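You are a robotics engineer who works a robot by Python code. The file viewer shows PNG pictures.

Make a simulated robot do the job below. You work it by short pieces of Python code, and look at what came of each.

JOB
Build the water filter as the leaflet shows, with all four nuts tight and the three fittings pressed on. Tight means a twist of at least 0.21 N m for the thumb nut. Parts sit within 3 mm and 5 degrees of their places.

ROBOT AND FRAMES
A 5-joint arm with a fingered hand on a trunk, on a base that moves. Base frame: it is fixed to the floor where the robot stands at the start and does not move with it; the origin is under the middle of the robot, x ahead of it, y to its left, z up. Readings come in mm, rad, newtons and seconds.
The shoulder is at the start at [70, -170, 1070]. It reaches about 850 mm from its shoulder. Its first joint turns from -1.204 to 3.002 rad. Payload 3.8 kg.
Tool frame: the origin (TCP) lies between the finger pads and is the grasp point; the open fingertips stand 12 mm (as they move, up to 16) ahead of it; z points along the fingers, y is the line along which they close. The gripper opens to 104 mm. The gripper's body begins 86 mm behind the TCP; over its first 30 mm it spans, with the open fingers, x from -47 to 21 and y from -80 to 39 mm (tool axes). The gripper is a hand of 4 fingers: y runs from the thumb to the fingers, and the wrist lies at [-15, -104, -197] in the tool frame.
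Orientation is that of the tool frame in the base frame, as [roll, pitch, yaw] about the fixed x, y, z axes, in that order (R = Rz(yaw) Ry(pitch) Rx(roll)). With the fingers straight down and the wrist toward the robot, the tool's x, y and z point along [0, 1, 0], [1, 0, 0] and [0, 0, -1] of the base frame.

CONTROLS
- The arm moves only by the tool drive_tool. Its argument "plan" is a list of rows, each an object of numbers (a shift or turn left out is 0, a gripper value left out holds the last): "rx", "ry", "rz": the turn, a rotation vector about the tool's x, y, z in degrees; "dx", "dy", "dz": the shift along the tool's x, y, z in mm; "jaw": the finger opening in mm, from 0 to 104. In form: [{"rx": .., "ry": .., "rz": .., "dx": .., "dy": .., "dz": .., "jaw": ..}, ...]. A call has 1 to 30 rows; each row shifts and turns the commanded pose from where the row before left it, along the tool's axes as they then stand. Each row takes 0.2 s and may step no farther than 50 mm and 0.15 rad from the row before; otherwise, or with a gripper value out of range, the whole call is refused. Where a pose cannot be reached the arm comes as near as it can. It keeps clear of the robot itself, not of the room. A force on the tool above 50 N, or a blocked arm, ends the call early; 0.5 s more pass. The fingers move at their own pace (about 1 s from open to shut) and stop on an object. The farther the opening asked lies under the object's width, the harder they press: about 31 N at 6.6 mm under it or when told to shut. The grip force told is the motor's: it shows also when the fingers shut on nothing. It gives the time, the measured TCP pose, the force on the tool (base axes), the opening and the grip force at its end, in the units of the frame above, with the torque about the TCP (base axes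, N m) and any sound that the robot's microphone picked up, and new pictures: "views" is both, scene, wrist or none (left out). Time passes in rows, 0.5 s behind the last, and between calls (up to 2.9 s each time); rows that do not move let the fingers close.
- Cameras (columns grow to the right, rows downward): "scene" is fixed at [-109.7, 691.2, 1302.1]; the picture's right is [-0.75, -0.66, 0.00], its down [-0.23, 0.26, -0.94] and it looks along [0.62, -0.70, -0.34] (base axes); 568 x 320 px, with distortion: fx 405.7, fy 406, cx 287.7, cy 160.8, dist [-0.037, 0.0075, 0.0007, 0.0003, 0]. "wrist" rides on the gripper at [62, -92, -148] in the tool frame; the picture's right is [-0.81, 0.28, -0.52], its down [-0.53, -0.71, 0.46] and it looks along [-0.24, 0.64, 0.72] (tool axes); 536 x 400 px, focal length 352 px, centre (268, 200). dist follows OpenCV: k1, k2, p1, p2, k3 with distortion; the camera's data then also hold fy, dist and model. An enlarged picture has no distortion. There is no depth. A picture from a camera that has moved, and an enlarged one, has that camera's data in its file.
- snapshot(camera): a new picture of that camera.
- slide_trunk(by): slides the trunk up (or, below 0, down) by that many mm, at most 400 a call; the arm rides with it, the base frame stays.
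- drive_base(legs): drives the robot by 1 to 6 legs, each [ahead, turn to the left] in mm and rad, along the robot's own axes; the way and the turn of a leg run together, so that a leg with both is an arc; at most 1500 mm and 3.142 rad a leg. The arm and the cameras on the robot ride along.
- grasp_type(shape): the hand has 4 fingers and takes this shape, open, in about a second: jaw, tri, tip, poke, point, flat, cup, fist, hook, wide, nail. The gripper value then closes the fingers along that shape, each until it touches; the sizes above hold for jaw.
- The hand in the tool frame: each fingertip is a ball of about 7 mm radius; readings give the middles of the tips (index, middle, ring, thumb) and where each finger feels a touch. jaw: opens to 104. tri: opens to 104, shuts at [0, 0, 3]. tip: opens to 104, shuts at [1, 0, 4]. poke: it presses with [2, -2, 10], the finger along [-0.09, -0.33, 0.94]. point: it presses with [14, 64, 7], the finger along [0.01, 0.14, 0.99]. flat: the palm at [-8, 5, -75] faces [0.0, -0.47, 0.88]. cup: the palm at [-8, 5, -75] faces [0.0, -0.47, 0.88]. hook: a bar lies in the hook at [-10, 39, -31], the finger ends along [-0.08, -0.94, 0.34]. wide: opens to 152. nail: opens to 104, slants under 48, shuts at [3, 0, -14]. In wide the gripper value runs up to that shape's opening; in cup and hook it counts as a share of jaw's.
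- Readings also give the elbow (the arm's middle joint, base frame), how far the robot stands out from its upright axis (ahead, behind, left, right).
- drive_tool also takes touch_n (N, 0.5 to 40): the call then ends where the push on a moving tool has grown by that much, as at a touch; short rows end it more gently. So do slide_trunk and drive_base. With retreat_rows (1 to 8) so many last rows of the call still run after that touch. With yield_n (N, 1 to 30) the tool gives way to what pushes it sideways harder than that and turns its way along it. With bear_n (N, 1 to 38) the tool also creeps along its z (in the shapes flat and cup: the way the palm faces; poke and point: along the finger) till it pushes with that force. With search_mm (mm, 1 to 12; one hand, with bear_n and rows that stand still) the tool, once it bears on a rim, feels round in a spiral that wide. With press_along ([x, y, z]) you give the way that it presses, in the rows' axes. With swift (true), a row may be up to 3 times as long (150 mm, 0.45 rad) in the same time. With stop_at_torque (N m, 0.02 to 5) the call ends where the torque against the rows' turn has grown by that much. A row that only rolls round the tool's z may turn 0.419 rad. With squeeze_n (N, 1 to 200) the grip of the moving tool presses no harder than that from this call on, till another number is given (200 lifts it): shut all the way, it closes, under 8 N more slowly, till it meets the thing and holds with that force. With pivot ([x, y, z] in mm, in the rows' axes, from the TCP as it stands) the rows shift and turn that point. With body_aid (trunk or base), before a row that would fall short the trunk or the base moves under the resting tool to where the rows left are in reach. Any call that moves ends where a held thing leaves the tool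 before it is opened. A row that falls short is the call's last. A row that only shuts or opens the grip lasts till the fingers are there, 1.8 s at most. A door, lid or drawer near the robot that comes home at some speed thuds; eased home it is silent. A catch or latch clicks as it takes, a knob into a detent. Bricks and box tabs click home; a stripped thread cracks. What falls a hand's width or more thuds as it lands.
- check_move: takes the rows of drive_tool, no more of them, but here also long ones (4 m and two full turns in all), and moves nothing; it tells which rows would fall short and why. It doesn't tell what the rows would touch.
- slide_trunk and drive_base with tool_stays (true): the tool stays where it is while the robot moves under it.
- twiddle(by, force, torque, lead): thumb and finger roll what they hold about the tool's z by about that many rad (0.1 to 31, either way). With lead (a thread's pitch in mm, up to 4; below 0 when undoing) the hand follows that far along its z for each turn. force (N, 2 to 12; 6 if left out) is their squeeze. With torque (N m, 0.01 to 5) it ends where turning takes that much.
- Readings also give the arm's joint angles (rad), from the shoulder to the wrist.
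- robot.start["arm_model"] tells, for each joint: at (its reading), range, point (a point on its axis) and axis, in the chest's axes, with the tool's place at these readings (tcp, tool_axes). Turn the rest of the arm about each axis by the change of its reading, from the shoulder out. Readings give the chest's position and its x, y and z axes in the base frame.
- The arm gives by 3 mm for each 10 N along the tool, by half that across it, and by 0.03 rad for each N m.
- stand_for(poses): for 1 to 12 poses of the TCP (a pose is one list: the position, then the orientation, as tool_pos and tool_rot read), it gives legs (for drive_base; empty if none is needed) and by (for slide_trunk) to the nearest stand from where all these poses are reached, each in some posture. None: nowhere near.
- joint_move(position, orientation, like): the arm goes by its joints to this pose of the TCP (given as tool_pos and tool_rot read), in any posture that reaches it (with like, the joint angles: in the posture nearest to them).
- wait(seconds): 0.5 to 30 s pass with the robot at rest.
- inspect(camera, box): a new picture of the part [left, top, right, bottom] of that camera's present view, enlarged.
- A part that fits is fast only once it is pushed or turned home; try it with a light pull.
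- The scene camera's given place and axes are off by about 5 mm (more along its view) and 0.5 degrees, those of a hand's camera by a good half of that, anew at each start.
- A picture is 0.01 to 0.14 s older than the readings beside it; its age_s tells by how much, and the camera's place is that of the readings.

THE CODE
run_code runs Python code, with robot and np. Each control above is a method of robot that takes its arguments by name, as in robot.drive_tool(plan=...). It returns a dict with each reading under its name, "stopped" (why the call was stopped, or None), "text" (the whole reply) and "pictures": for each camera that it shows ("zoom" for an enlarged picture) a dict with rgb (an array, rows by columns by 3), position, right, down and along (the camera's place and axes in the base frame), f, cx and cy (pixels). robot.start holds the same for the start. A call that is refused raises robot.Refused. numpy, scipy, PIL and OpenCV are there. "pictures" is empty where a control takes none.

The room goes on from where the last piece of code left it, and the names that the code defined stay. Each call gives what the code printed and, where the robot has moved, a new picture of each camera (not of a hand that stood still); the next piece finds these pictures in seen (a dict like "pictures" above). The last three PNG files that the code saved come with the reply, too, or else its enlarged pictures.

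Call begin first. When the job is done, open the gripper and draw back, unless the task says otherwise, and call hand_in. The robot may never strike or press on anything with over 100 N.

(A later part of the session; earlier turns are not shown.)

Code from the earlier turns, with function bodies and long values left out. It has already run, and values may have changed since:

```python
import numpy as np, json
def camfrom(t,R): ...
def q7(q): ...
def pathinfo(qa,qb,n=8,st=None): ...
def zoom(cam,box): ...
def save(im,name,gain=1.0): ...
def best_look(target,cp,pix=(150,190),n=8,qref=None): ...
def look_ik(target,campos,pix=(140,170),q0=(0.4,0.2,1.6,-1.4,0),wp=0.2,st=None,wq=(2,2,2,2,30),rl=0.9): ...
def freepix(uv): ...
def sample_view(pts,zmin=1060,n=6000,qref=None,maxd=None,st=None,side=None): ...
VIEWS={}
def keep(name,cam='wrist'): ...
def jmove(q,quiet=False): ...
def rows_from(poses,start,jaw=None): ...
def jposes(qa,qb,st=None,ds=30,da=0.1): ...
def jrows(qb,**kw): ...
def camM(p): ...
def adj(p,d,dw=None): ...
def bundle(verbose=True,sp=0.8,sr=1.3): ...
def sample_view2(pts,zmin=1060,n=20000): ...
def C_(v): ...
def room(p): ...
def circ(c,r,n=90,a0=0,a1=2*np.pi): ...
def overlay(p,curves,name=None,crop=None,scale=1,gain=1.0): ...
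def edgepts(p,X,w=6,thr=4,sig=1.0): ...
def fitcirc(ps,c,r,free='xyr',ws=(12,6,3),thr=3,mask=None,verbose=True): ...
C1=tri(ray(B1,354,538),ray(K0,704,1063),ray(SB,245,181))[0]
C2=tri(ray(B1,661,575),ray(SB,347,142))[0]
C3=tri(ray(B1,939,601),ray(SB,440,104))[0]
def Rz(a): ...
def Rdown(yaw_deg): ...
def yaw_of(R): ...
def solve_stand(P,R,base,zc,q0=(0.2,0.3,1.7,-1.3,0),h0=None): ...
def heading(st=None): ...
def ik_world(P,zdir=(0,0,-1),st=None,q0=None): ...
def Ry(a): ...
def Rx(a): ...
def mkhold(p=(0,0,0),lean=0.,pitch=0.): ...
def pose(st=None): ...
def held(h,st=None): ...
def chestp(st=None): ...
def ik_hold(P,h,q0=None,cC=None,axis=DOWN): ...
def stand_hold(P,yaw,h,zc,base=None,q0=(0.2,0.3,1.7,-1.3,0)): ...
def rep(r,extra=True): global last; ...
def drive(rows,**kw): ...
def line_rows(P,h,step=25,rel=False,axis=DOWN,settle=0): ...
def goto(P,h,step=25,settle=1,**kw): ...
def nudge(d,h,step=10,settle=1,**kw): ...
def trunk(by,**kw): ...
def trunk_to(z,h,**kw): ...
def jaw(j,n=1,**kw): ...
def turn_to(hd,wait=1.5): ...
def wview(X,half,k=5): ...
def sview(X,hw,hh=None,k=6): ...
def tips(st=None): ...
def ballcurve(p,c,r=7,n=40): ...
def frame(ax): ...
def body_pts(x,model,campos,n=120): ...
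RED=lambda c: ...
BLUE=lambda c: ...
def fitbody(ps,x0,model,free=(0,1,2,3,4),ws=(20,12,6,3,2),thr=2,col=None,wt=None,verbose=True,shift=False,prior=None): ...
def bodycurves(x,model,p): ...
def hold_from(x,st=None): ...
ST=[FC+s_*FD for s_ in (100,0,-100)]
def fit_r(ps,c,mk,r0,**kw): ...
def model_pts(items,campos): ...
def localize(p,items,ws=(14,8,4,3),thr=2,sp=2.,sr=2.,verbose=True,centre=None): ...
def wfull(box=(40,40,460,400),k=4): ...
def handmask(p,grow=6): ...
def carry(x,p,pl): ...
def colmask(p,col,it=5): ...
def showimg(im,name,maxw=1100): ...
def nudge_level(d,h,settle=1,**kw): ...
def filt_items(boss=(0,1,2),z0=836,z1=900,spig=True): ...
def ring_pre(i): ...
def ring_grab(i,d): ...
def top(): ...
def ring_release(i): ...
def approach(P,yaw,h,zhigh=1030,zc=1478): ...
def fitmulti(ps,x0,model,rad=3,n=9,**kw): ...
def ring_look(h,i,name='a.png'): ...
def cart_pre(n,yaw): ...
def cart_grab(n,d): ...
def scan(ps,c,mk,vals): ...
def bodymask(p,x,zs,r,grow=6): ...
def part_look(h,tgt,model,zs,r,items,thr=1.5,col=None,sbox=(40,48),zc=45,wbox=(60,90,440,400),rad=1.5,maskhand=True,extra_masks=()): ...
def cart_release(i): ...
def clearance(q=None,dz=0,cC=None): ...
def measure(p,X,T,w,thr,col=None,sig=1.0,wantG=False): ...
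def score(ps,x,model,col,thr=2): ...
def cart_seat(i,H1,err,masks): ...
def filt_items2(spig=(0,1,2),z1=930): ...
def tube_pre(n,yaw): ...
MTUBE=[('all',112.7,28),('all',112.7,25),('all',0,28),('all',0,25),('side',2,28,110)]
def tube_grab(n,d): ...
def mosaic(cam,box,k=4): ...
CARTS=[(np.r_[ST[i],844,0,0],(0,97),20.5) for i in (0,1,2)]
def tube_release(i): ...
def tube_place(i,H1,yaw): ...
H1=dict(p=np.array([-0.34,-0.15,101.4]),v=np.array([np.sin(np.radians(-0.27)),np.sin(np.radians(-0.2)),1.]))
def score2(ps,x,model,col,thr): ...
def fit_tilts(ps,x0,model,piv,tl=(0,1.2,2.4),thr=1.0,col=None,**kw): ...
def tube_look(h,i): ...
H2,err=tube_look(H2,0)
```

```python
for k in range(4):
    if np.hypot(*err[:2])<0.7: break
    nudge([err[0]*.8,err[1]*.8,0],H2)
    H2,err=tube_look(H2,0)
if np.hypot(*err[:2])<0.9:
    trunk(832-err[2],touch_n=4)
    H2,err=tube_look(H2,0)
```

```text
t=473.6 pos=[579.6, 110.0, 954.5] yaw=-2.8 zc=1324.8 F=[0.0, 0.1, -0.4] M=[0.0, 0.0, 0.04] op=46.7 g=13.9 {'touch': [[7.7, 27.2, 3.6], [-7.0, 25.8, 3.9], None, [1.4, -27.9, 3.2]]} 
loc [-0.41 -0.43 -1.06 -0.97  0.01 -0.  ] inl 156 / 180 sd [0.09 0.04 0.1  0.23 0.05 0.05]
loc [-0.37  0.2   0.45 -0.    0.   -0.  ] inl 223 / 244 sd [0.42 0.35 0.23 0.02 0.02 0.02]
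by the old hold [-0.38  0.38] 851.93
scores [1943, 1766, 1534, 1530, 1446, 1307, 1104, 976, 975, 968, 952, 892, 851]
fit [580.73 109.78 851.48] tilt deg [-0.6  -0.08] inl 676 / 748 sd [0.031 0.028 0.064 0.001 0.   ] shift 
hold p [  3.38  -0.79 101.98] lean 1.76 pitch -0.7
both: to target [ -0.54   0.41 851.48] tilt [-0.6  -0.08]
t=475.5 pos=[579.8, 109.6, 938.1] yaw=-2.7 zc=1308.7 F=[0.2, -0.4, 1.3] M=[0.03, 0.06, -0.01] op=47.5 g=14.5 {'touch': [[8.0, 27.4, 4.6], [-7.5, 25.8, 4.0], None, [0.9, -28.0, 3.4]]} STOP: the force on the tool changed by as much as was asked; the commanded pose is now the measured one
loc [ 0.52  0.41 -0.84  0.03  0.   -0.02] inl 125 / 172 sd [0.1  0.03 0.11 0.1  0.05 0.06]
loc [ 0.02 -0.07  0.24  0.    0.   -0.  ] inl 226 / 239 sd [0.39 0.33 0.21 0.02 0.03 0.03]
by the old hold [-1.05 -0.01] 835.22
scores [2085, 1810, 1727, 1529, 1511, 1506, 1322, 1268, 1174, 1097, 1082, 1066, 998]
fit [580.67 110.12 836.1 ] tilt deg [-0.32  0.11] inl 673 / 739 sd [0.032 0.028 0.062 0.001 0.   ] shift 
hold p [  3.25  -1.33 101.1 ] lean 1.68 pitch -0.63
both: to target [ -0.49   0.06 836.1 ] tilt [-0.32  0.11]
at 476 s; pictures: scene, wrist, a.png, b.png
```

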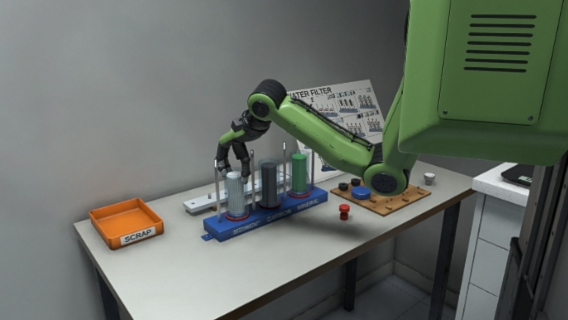

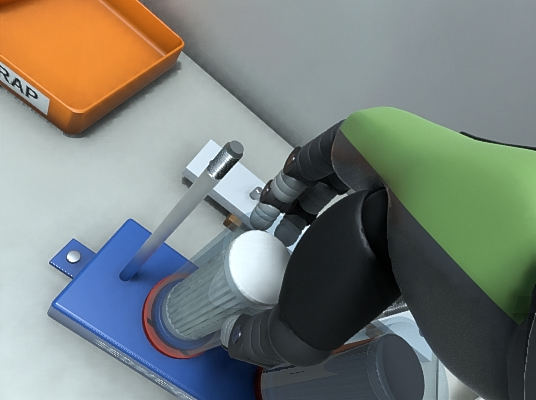

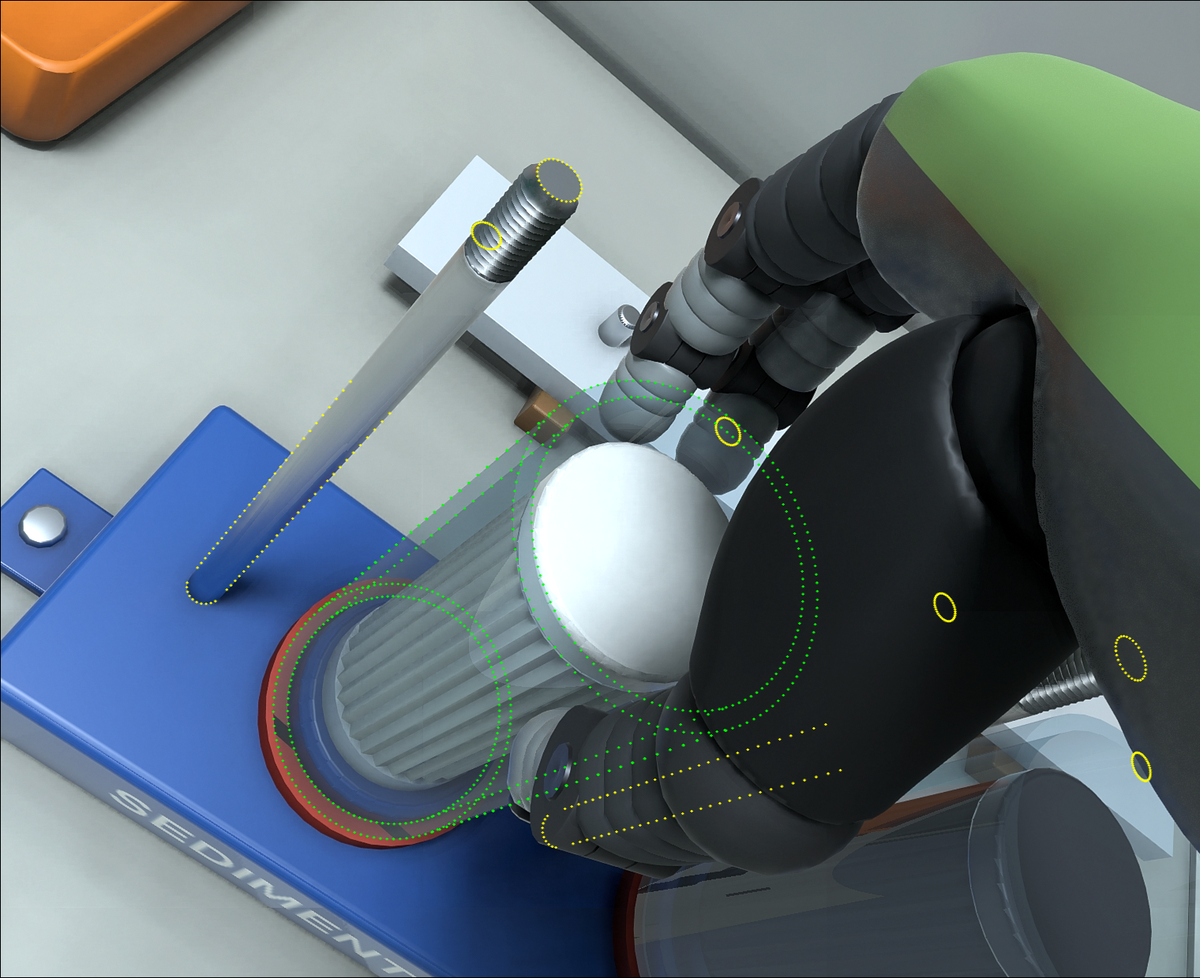

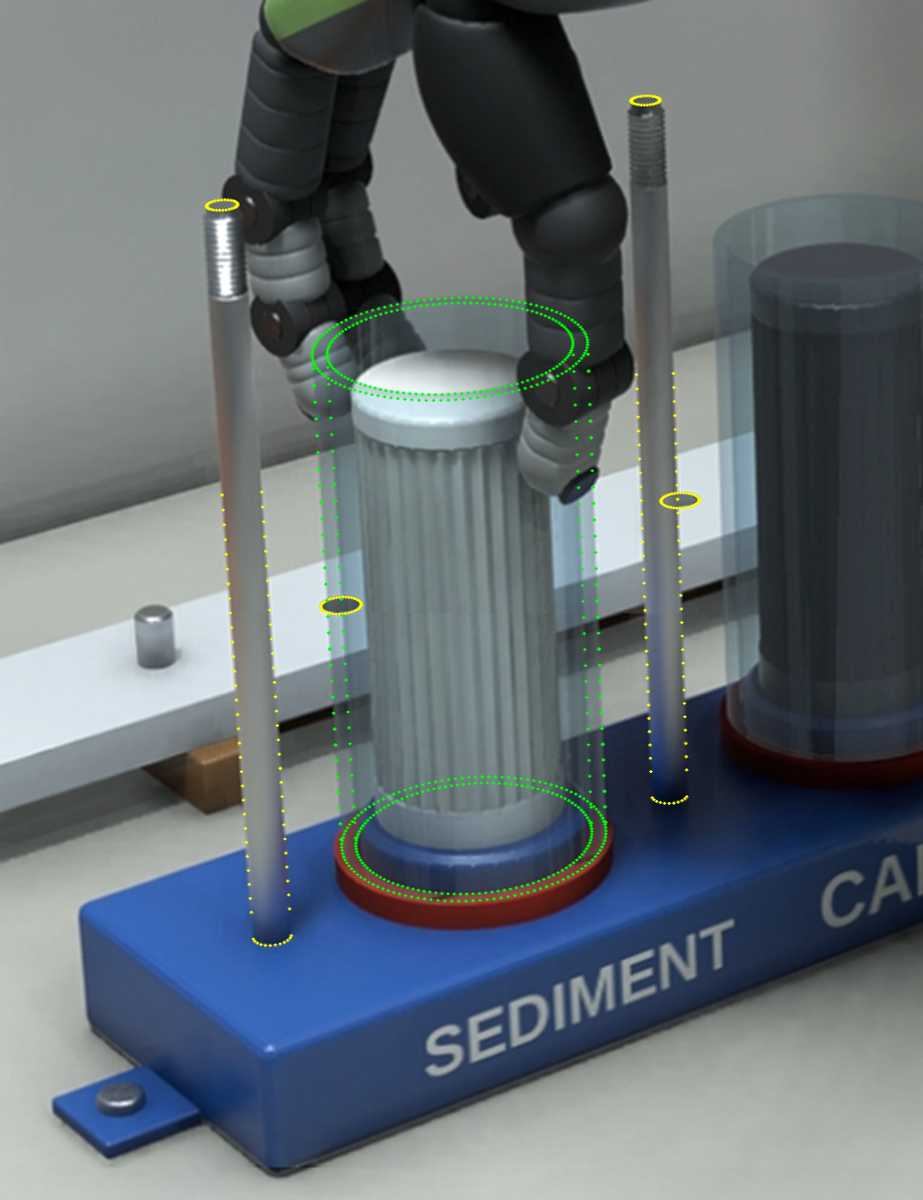

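```python
x=tube_release(0)
CAPS=[np.array(c[:2]) for c in (C1,C2,C3)]
HP=mkhold((-0.3,0.5,3.8+6.5),pitch=-1.0)
if abs(x[2]-836)<2.5 and np.abs(x[3:]).max()<0.02:
    approach(CAPS[0],-54,HP,zhigh=1025)
    trunk_to(845,HP)
    p=wview([*CAPS[0],820],90,5); VIEWS['cap1']=p
    SB=C_('Sboard'); B1=C_('B1z'); M1=C_('M1z')
    xc=fitcirc([p,B1,M1],[*CAPS[0],825.5],28,'xyzr',ws=(10,5,3))
    print([a for a in scan([SB,p],[*xc[:2],0],lambda z:[('near',z,28)],np.arange(804,828,.5)) if a[1]>10])
    print(scan([SB],[*xc[:2],0],lambda r:[('side',815,r,824)],np.arange(27,29,.2)))
    print(scan([SB],[*xc[:2],0],lambda r:[('near',806.3,r)],np.arange(22,27,.4)))
    overlay(p,[circ(xc[:3],xc[3]),circ([*xc[:2],813],28)],'a.png',gain=1.2)
```

```text
t=476.9 pos=[579.9, 109.3, 937.8] yaw=-2.8 zc=1308.7 F=[0.3, -0.8, 1.1] M=[0.01, 0.01, 0.01] op=71.2 g=0.0 {'mean force': [-0.03, -0.13, 0.71]} 
t=480.2 pos=[580.5, 109.9, 983.2] yaw=-2.7 zc=1355.2 F=[-0.8, 0.2, 0.4] M=[-0.04, 0.04, 0.02] op=71.2 g=0.0  
fit [580.84 110.39 836.94] tilt deg [ 0.05 -0.02] inl 766 / 845 sd [0.051 0.035 0.127 0.    0.   ] shift [[0.8, 2.7]]
off [-0.662 -0.208]
t=482.2 pos=[580.3, 110.6, 1104.6] yaw=-2.7 zc=1478.9 F=[-0.2, -0.1, 0.6] M=[-0.05, 0.0, -0.02] op=71.2 g=0.0  
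heading 0.4 [-0.074  0.583  1.921 -1.492  1.1  ] 0.0
t=485.5 pos=[507.7, -119.1, 1105.8] yaw=-26.5 zc=1478.7 F=[-0.2, 0.0, 0.4] M=[0.02, 0.01, -0.02] op=71.2 g=0.1 {'mean force': [-0.1, -0.19, -0.22]} 
  base [1.6, 170.0, 0.009] heading 0.5
t=487.5 pos=[436.2, -224.4, 1034.4] yaw=-54.0 zc=1478.7 F=[-0.4, 0.0, -0.1] M=[-0.02, 0.01, -0.02] op=71.2 g=0.2  
t=490.0 pos=[435.8, -224.9, 856.5] yaw=-54.0 zc=1301.6 F=[0.3, 0.3, -0.3] M=[0.02, -0.01, -0.01] op=71.2 g=0.1  
[ 437.41 -227.49  826.75   27.37] inl 176 / 360
[(804.0, 36), (804.5, 35), (805.0, 30), (805.5, 16), (806.0, 16), (806.5, 15), (807.0, 17), (807.5, 17), (808.0, 29), (808.5, 41), (809.0, 34), (809.5, 26), (810.0, 21), (810.5, 25), (811.0, 28), (811.5, 32), (812.0, 30), (812.5, 20), (813.0, 26), (813.5, 54), (814.0, 47), (814.5, 20), (815.0, 11), (816.5, 11), (817.0, 14), (817.5, 16), (818.0, 13), (818.5, 12), (819.0, 15), (819.5, 15), (820.0, 13), (820.5, 13), (821.0, 13), (821.5, 12), (822.0, 11), (822.5, 11), (823.0, 11), (823.5, 15), (824.0, 13), (824.5, 14), (825.0, 12), (825.5, 13), (826.0, 25), (826.5, 57), (827.0, 46), (827.5, 22)]
[(27.0, 19), (27.2, 28), (27.4, 43), (27.6, 54), (27.8, 51), (28.0, 36), (28.2, 19), (28.4, 8), (28.6, 5), (28.8, 5)]
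[(22.0, 13), (22.4, 18), (22.8, 26), (23.2, 31), (23.6, 28), (24.0, 25), (24.4, 20), (24.8, 16), (25.2, 14), (25.6, 11), (26.0, 10), (26.4, 6), (26.8, 6)]
at 490 s; pictures: scene, wrist, c.png, a.png
```

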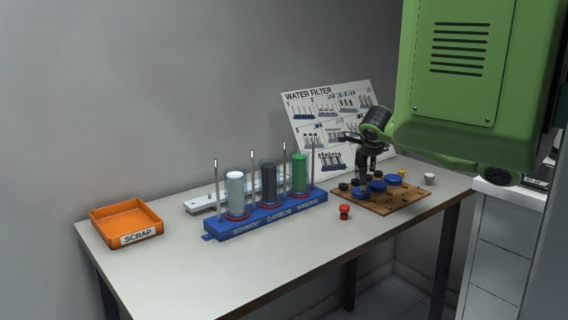

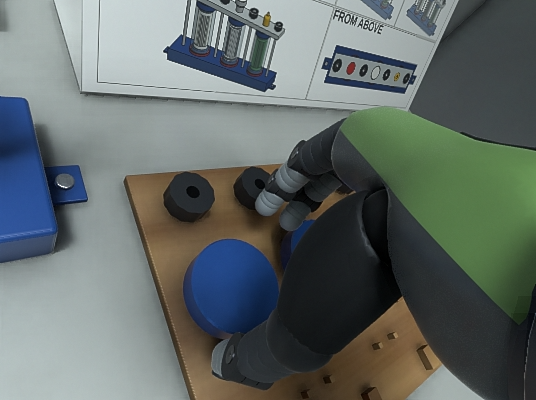

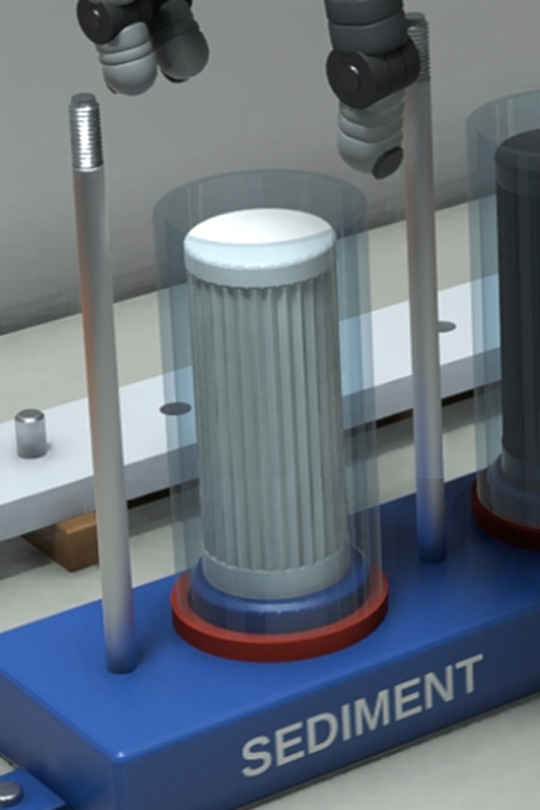

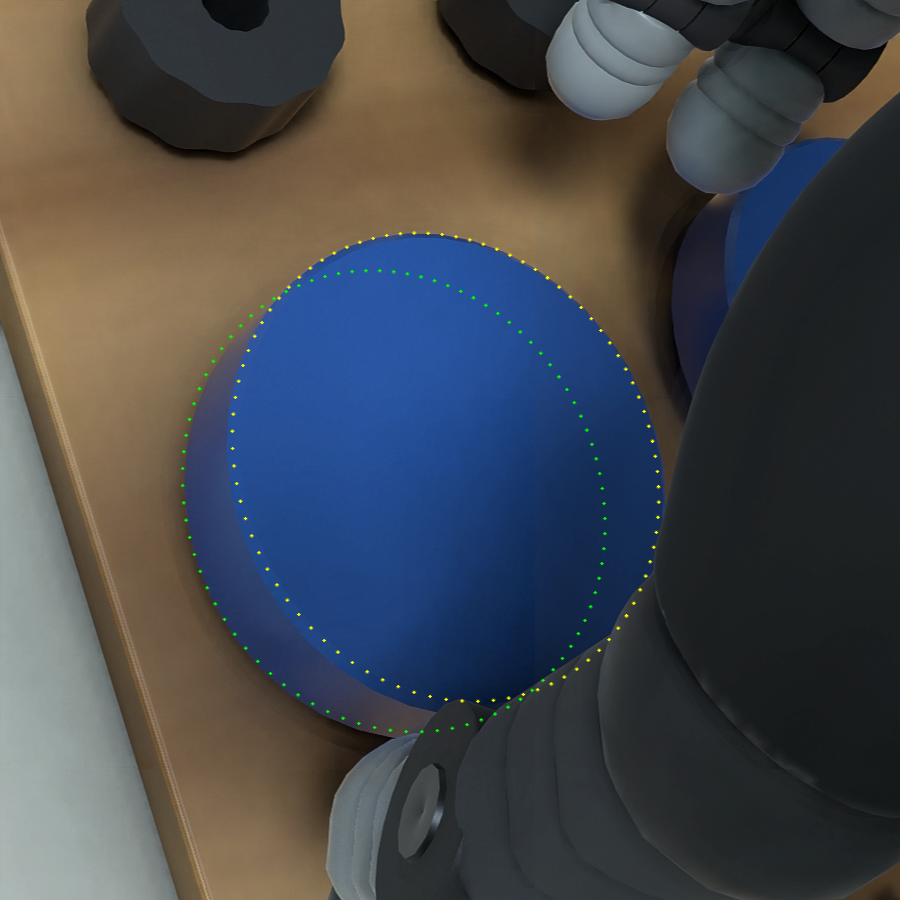

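```python
MCAP=[('near',0,28),('far',12.3,27.9),('near',12,28),('side',1,28,11)]
MCAPS=MCAP+[('near',-7,24)]
def cap_measure(i):
    p=wview([*CAPS[i],820],90,4)
    x=fitmulti([p],[*CAPS[i],813.5],MCAP,rad=2,n=5,free=(0,1,2),thr=1.5)
    d=x[:3]-held(HP); print('d',d)
    overlay(p,bodycurves(x,MCAP,p),'a.png',gain=1.2)
    return d
def cap_grab(i):
    d=cap_measure(i); assert np.hypot(*d[:2])<5 and abs(d[2]+31)<6
    if np.hypot(*d[:2])>0.9: nudge([d[0],d[1],0],HP)
    r=trunk(d[2]+1,touch_n=3); assert not r['stopped']
    p=wview([*CAPS[i],820],90,4); p['mask']=handmask(p)
    x=fitmulti([p],[*CAPS[i],813.5],MCAP,rad=2,n=5,free=(0,1,2),thr=1.5); d=x[:3]-held(HP); print('d',d)
    if 1.3<np.abs(d).max()<4: nudge(d*.8,HP)
    jaw(35,n=2,squeeze_n=5); jaw(35,n=2,squeeze_n=14)
    trunk(40)
    p=wview(held(HP)+[0,0,7],90,5); s=sview(held(HP)+[0,0,5],25,20)
    x=fitmulti([p,s],held(HP),MCAP,rad=2,n=7,thr=1.5,shift=True)
    overlay(p,bodycurves(x,MCAP,p),'a.png',gain=1.2); overlay(s,bodycurves(x,MCAPS,s),'b.png',scale=2.5,gain=1.2)
    return hold_from(x)
H1=cap_grab(0)
```

```text
fit [ 436.68 -227.    814.96] tilt deg [0. 0.] inl 117 / 143 sd [0.031 0.077 0.13 ] shift 
d [  0.69   -1.395 -31.25 ]
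t=490.5 pos=[438.0, -226.6, 855.5] yaw=-54.4 zc=1301.7 F=[0.1, 0.5, 0.3] M=[-0.03, 0.02, -0.02] op=71.2 g=0.0  
t=492.9 pos=[437.5, -227.4, 825.0] yaw=-54.4 zc=1271.2 F=[-0.5, 0.3, -0.5] M=[0.01, 0.01, -0.05] op=71.2 g=0.0  
fit [ 437.21 -225.67  817.81] tilt deg [0. 0.] inl 61 / 77 sd [0.169 0.501 0.888] shift 
d [-0.463  2.435  3.097]
t=493.5 pos=[436.4, -223.7, 827.9] yaw=-54.4 zc=1271.2 F=[-0.1, 0.1, -0.1] M=[0.01, 0.02, 0.0] op=71.2 g=0.0  
t=494.9 pos=[436.2, -223.7, 827.4] yaw=-54.4 zc=1271.2 F=[0.1, -0.2, 0.1] M=[-0.02, 0.0, 0.01] op=50.0 g=4.7 {'mean force': [0.08, 0.19, 0.11], 'touch': [[8.2, 25.7, 4.0], [-6.9, 27.6, 3.9], None, [-1.2, -28.5, 2.9]]} 
t=495.8 pos=[436.3, -223.8, 827.5] yaw=-54.4 zc=1271.2 F=[-0.9, 0.0, 0.2] M=[0.02, 0.0, 0.02] op=47.7 g=14.4 {'mean force': [-0.12, -0.2, 0.17], 'touch': [[8.0, 26.3, 3.6], [-7.8, 25.8, 3.8], None, [-0.9, -28.3, 3.1]]} 
t=496.9 pos=[437.5, -223.9, 867.3] yaw=-54.4 zc=1308.0 F=[0.1, -0.3, -0.6] M=[-0.01, 0.0, 0.03] op=47.6 g=14.0 {'touch': [[7.6, 25.5, 4.3], [-8.2, 27.4, 4.6], None, [-0.9, -28.1, 2.7]]} 
fit [ 435.09 -221.91  858.42] tilt deg [ 0.6  -1.75] inl 226 / 262 sd [0.093 0.269 0.394 0.004 0.003] shift [[1.5, 2.8]]
hold p [-0.84 -3.18  8.81] lean 0.3 pitch -2.83
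at 497 s; pictures: scene, wrist, a.png, b.png
```

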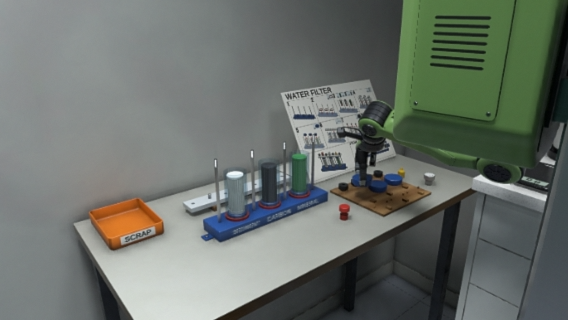

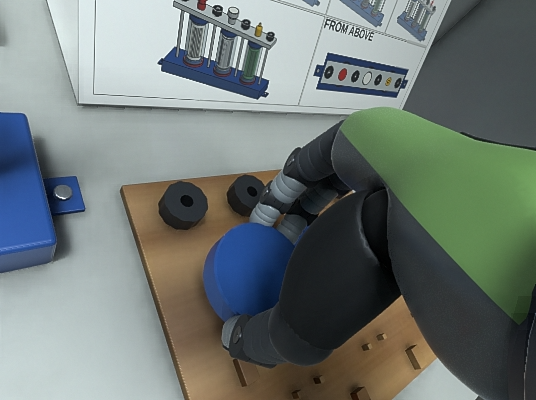

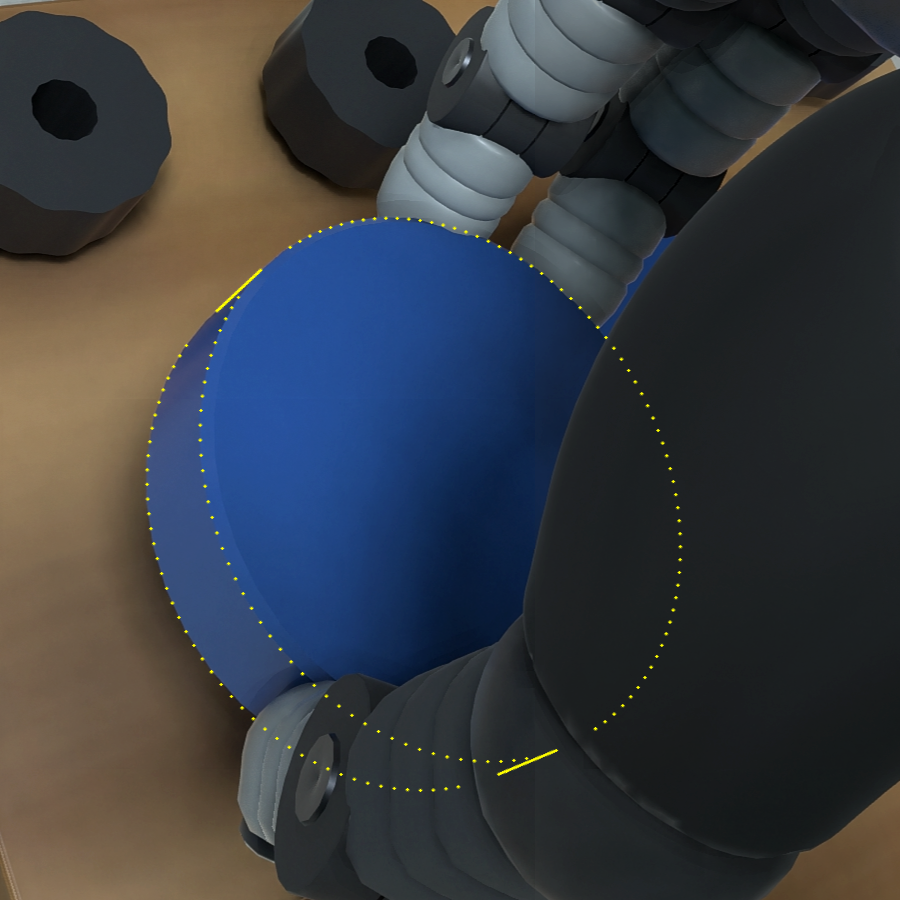

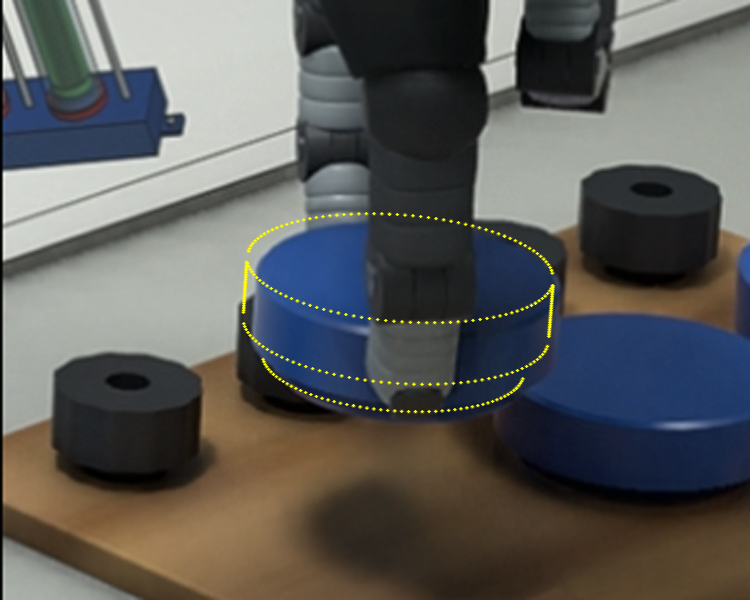

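```python
H1=mkhold((-0.3,-0.4,13.3),pitch=-1.0)
TUBES=[(np.r_[ST[i],836,0,0],(0,113),28.5) for i in range(3)]
def cam_pair(x0,zs,r,sc,sbox,items=None,wbox=(60,90,440,400),masks=None):
    p=wfull(wbox); s=sview(sc,*sbox)
    pm=dict(p); pm['mask']=handmask(p)|bodymask(p,x0,zs,r); sm=dict(s); sm['mask']=bodymask(s,x0,zs,r,3)
    for xx,zz,rr in (CARTS if masks is None else masks):
        pm['mask']|=bodymask(p,xx,zz,rr); sm['mask']|=bodymask(s,xx,zz,rr,3)
    items=items or filt_items2((),z1=965)
    pl=localize(pm,items,sr=0.1); sl=localize(sm,items,ws=(6,4,3),sr=0.05); pl.pop('mask'); sl.pop('mask')
    return p,pl,sl
def fit_joint(ps,x0,model,thr=1.5,col=None,rad=1.8,prior=(3,3,3,.03,.03),models=None):
    best=[]
    for d in [(0,0,0)]+[rad*np.array(v) for v in ((1,0,0),(-1,0,0),(0,1,0),(0,-1,0),(0,0,1),(0,0,-1))]:
        x=fitbody(ps,x0+np.r_[d,0,0],model,ws=(12,6,3),thr=thr,col=col,verbose=False,prior=list(prior)); best.append((score2(ps,x,model,col,thr),x))
    best.sort(key=lambda b:-b[0]); print('scores',[round(b[0]) for b in best])
    return fitbody(ps,best[0][1],model,ws=(3,2),thr=thr,col=col)
def cap_look(h,i):
    t,R=pose(); a=-R@h['v']; x0=np.r_[held(h),a[:2]/a[2]]
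    p,pl,sl=cam_pair(x0,(-8,14),31,[*ST[i],945],(40,45))
    x2=carry(x0,p,pl); print('by the old hold',(ST[i]-x2[:2]).round(2),x2[2].round(2))
    x3=fit_joint([pl,sl],x2,MCAP)
    hh=hold_from(carry(x3,pl,p))
    xt=fitbody([sl],[*ST[i],836],[('all',112.7,28),('all',112.7,25),('side',60,28,110)],free=(0,1),ws=(4,3),thr=1.0,prior=[.5,.5,1,1,1])
    err=np.r_[ST[i]-x3[:2],x3[2]]; print('both: to target',err.round(2),'tilt',np.degrees(x3[3:]).round(2),'tube off',(xt[:2]-ST[i]).round(2))
    showimg(overlay(pl,[pl['X']]+bodycurves(x3,MCAP,pl),gain=1.1),'a.png',1000)
    showimg(overlay(sl,[sl['X']]+bodycurves(x3,MCAPS,sl),scale=2,gain=1.1),'b.png',1100)
    return hh,err
approach(ST[2],-11,H1,zhigh=1025)
trunk_to(963,H1,touch_n=3)
H1,err=cap_look(H1,2)
```

```text
t=499.3 pos=[436.7, -224.0, 1035.6] yaw=-54.4 zc=1477.0 F=[0.2, 0.1, 0.0] M=[-0.02, -0.01, -0.04] op=47.6 g=13.3 {'touch': [[7.4, 26.0, 4.0], [-8.4, 27.2, 4.4], None, [-1.8, -27.7, 2.6]]} 
heading -8.8 [ 0.288  0.026  1.644 -1.269  0.04 ] 0.0
t=502.1 pos=[368.0, -290.5, 1037.8] yaw=-63.7 zc=1477.4 F=[-0.2, 0.6, -0.6] M=[0.04, -0.01, 0.04] op=47.6 g=14.0 {'mean force': [-0.21, 0.14, -0.13], 'touch': [[8.0, 26.0, 3.5], [-8.5, 27.3, 4.1], None, [-0.5, -27.6, 2.8]]} 
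  base [5.8, 165.8, -0.153] heading -8.8
t=504.8 pos=[548.6, -87.1, 1038.0] yaw=-11.3 zc=1477.4 F=[-0.7, -0.3, 0.0] M=[0.01, 0.04, 0.01] op=47.6 g=14.3 {'touch': [[8.4, 26.6, 4.5], [-7.3, 26.4, 4.3], None, [-1.0, -27.7, 2.3]]} 
t=509.1 pos=[547.6, -86.3, 974.5] yaw=-11.5 zc=1419.5 F=[0.8, -0.1, -0.4] M=[0.03, -0.03, 0.01] op=45.6 g=14.3 {'touch': [[7.2, 24.6, 3.7], [-7.8, 25.5, 4.2], None, [-2.7, -27.2, 3.1]]} 
loc [ 0.94 -0.88  0.62 -0.    0.02  0.01] inl 175 / 185 sd [0.08 0.03 0.13 0.05 0.06 0.06]
loc [0.07 0.17 0.42 0.   0.   0.  ] inl 204 / 225 sd [0.45 0.54 0.26 0.03 0.03 0.03]
by the old hold [ 0.79 -0.  ] 961.82
scores [812, 572, 546, 479, 455, 455, 268]
fit [547.07 -88.83 962.6 ] tilt deg [-0.03 -0.61] inl 200 / 304 sd [0.081 0.062 0.114 0.003 0.003] shift 
hold p [-1.96 -1.26 12.5 ] lean 0.38 pitch -0.81
fit [549.86 -87.98 836.  ] tilt deg [0. 0.] inl 222 / 262 sd [0.111 0.133] shift 
both: to target [  1.97   1.45 962.6 ] tilt [-0.03 -0.61] tube off [ 0.82 -0.6 ]
at 509 s; pictures: scene, wrist, a.png, b.png
```

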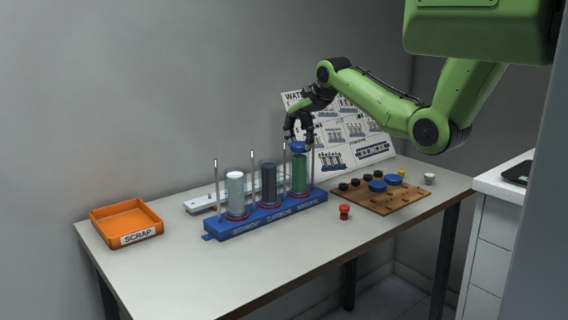

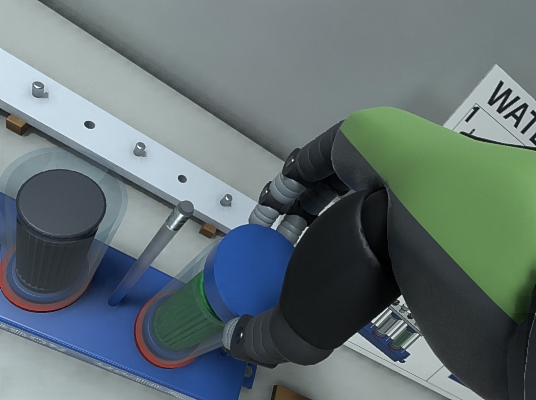

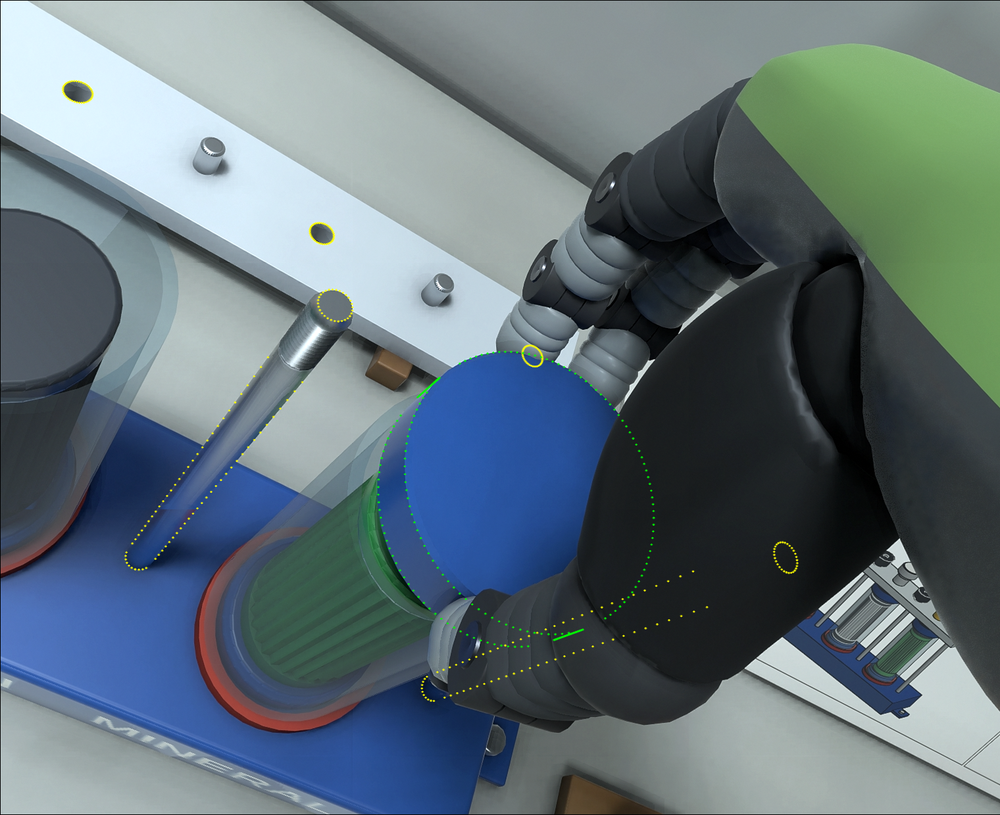

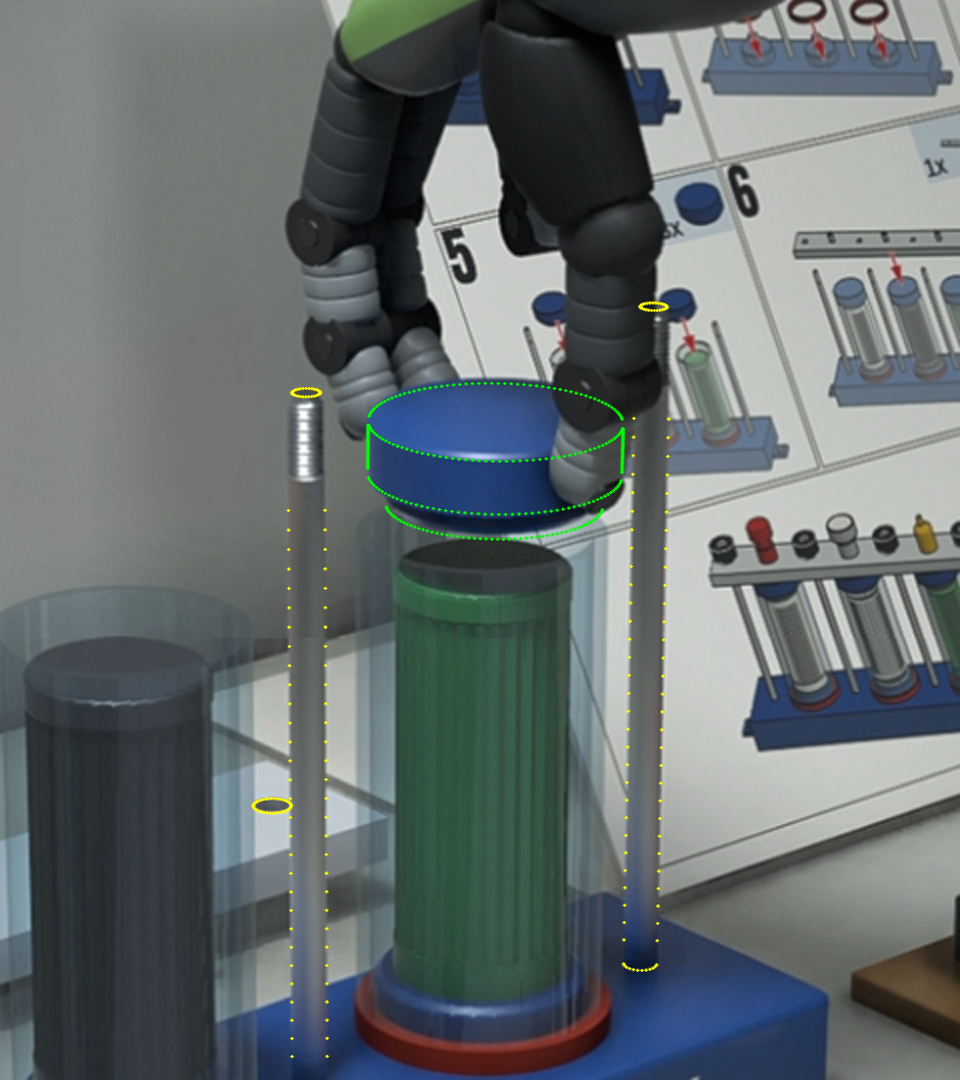

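```python
MCAP=[('near',0,28),('far',13.0,27.6),('near',12.2,28),('side',1,28,11)]; MCAPS=MCAP+[('near',-7,22.8)]
TOFF=[np.array([0.5,0.]),np.array([0.5,-0.3]),np.array([0.5,-0.2])]
def cap_seat(i,H1,err):
    for k in range(4):
        e=err[:2]+TOFF[i]
        if np.hypot(*e)<0.7: break
        assert np.hypot(*e)<6
        nudge([e[0]*.85,e[1]*.85,0],H1)
        H1,err=cap_look(H1,i)
    trunk(945-err[2],touch_n=3)
    return cap_look(H1,i)
H1,err=cap_seat(2,H1,err)
```

```text
t=509.9 pos=[551.2, -85.5, 974.5] yaw=-10.8 zc=1419.5 F=[0.3, -0.1, 0.5] M=[0.02, -0.01, 0.0] op=45.9 g=14.2 {'touch': [[8.6, 24.6, 4.3], [-7.3, 26.2, 4.0], None, [-2.3, -28.8, 2.8]]} 
loc [-0.08 -0.93  0.2  -0.01  0.02 -0.01] inl 179 / 185 sd [0.1  0.04 0.15 0.06 0.07 0.05]
loc [0.14 0.09 0.33 0.   0.   0.  ] inl 215 / 231 sd [0.44 0.52 0.25 0.03 0.03 0.03]
by the old hold [-0.71  0.79] 962.17
scores [1035, 1021, 1020, 1020, 975, 952, 656]
fit [549.51 -88.14 962.3 ] tilt deg [-0.52  0.15] inl 244 / 314 sd [0.066 0.041 0.102 0.003 0.004] shift 
hold p [-1.97 -1.5  12.37] lean -0.04 pitch -0.58
fit [549.73 -87.86 836.  ] tilt deg [0. 0.] inl 220 / 261 sd [0.115 0.134] shift 
both: to target [ -0.47   0.76 962.3 ] tilt [-0.52  0.15] tube off [ 0.69 -0.48]
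t=511.6 pos=[550.4, -85.8, 962.1] yaw=-10.8 zc=1403.7 F=[-0.1, 1.0, 0.5] M=[0.01, 0.03, -0.03] op=46.6 g=14.1 {'touch': [[7.5, 26.1, 4.2], [-7.4, 26.3, 3.8], None, [-0.9, -28.4, 3.5]]} STOP: the force on the tool changed by as much as was asked; the commanded pose is now the measured one
loc [ 1.02 -0.69  0.01 -0.   -0.04 -0.01] inl 176 / 184 sd [0.09 0.03 0.12 0.05 0.16 0.06]
loc [ 0.24 -0.    0.21 -0.    0.    0.  ] inl 213 / 229 sd [0.45 0.53 0.25 0.02 0.03 0.03]
by the old hold [-0.74  0.82] 949.72
scores [904, 891, 870, 840, 794, 715, 613]
fit [550.1  -88.32 949.62] tilt deg [ 0.03 -0.58] inl 229 / 310 sd [0.081 0.051 0.101 0.003 0.003] shift 
hold p [-2.03 -1.18 12.47] lean 0.62 pitch -1.14
fit [549.17 -87.22 836.  ] tilt deg [0. 0.] inl 167 / 271 sd [0.152 0.186] shift 
both: to target [ -1.05   0.94 949.62] tilt [ 0.03 -0.58] tube off [0.12 0.16]
at 512 s; pictures: scene, wrist, a.png, b.png
```

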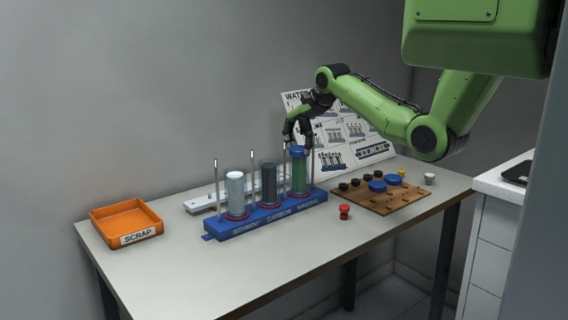

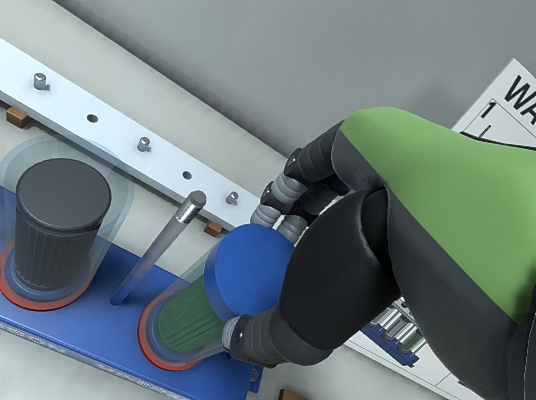

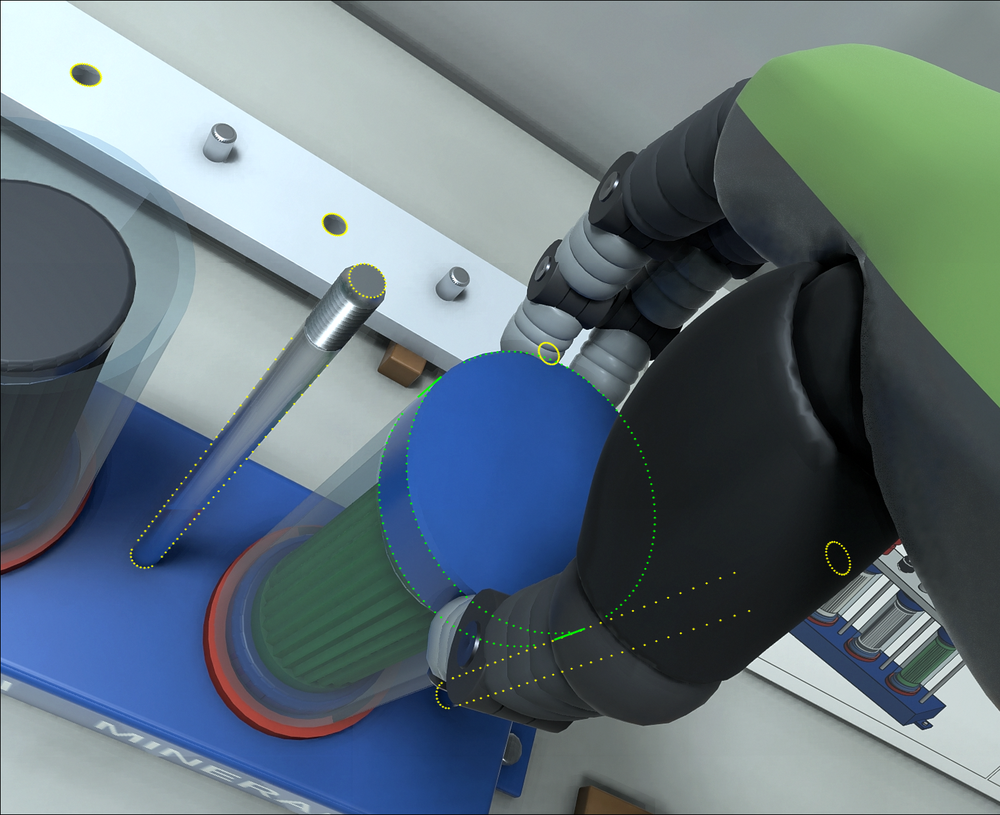

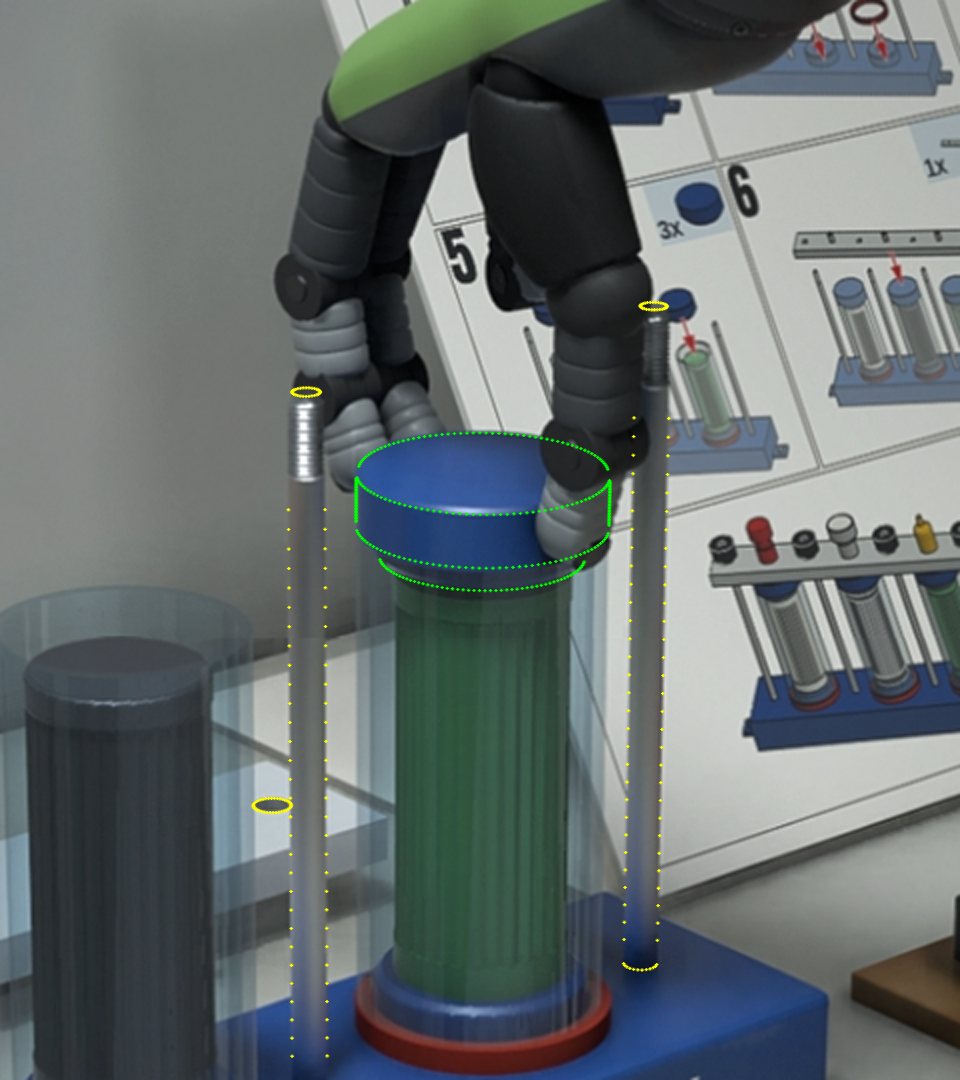

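```python
print(pose(), held(H1))
jaw(72,n=2)
trunk(45,touch_n=5)
print(pose())
```

```text
(array([550.4, -85.8, 962.1]), array([[ 0.188,  0.982,  0.017],
       [ 0.982, -0.188, -0.004],
       [-0.001,  0.018, -1.   ]])) [549.075 -87.627 949.61 ]
t=512.9 pos=[550.3, -86.0, 961.6] yaw=-10.8 zc=1403.6 F=[1.0, 0.1, -0.5] M=[0.0, -0.01, -0.02] op=73.0 g=0.0 {'mean force': [-0.17, 0.12, 0.48]} 
t=516.2 pos=[551.3, -86.7, 1007.4] yaw=-10.9 zc=1447.4 F=[0.3, 0.8, 1.1] M=[-0.01, 0.0, 0.01] op=73.0 g=0.0  
(array([ 551.3,  -86.7, 1007.4]), array([[ 0.19 ,  0.982,  0.018],
       [ 0.982, -0.19 , -0.004],
       [ 0.   ,  0.019, -1.   ]]))
at 516 s; pictures: scene, wrist
```

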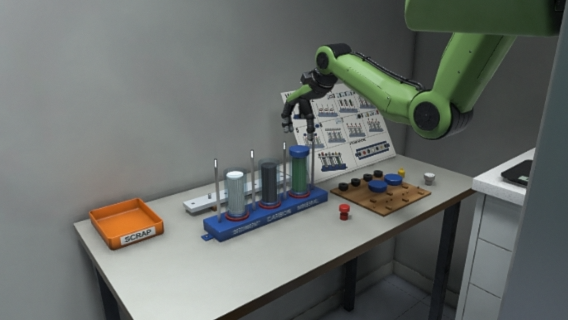

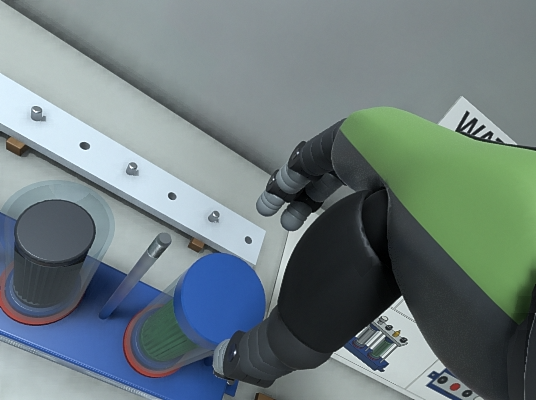

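```python
p,pl,sl=cam_pair(np.r_[ST[2],949,0,0],(-8,14),31,[*ST[2],945],(40,45))
x3=fit_joint([pl,sl],np.r_[ST[2],949,0,0],MCAP)
print(x3[:2]-ST[2],x3[2],np.degrees(x3[3:]))
showimg(overlay(pl,[pl['X']]+bodycurves(x3,MCAP,pl),gain=1.1),'a.png',1000)
showimg(overlay(sl,[sl['X']]+bodycurves(x3,MCAPS,sl),scale=2,gain=1.1),'b.png',1100)
print(HP, TOFF)
```

```text
loc [-0.24 -0.11 -1.13 -0.03 -0.01  0.02] inl 214 / 222 sd [0.08 0.04 0.14 0.09 0.05 0.06]
loc [0.03 0.22 0.44 0.   0.   0.  ] inl 209 / 226 sd [0.46 0.54 0.26 0.03 0.03 0.03]
scores [1339, 1332, 1328, 1323, 1190, 1145, 891]
fit [549.75 -88.16 949.48] tilt deg [ 0.35 -0.51] inl 318 / 400 sd [0.049 0.044 0.077 0.003 0.002] shift 
[ 0.703 -0.779] 949.482622649466 [ 0.351 -0.513]
{'p': array([-0.3,  0.5, 10.3]), 'v': array([ 0.   , -0.017,  1.   ])} [array([0.5, 0. ]), array([ 0.5, -0.3]), array([ 0.5, -0.2])]
at 516 s; pictures: a.png, b.png
```

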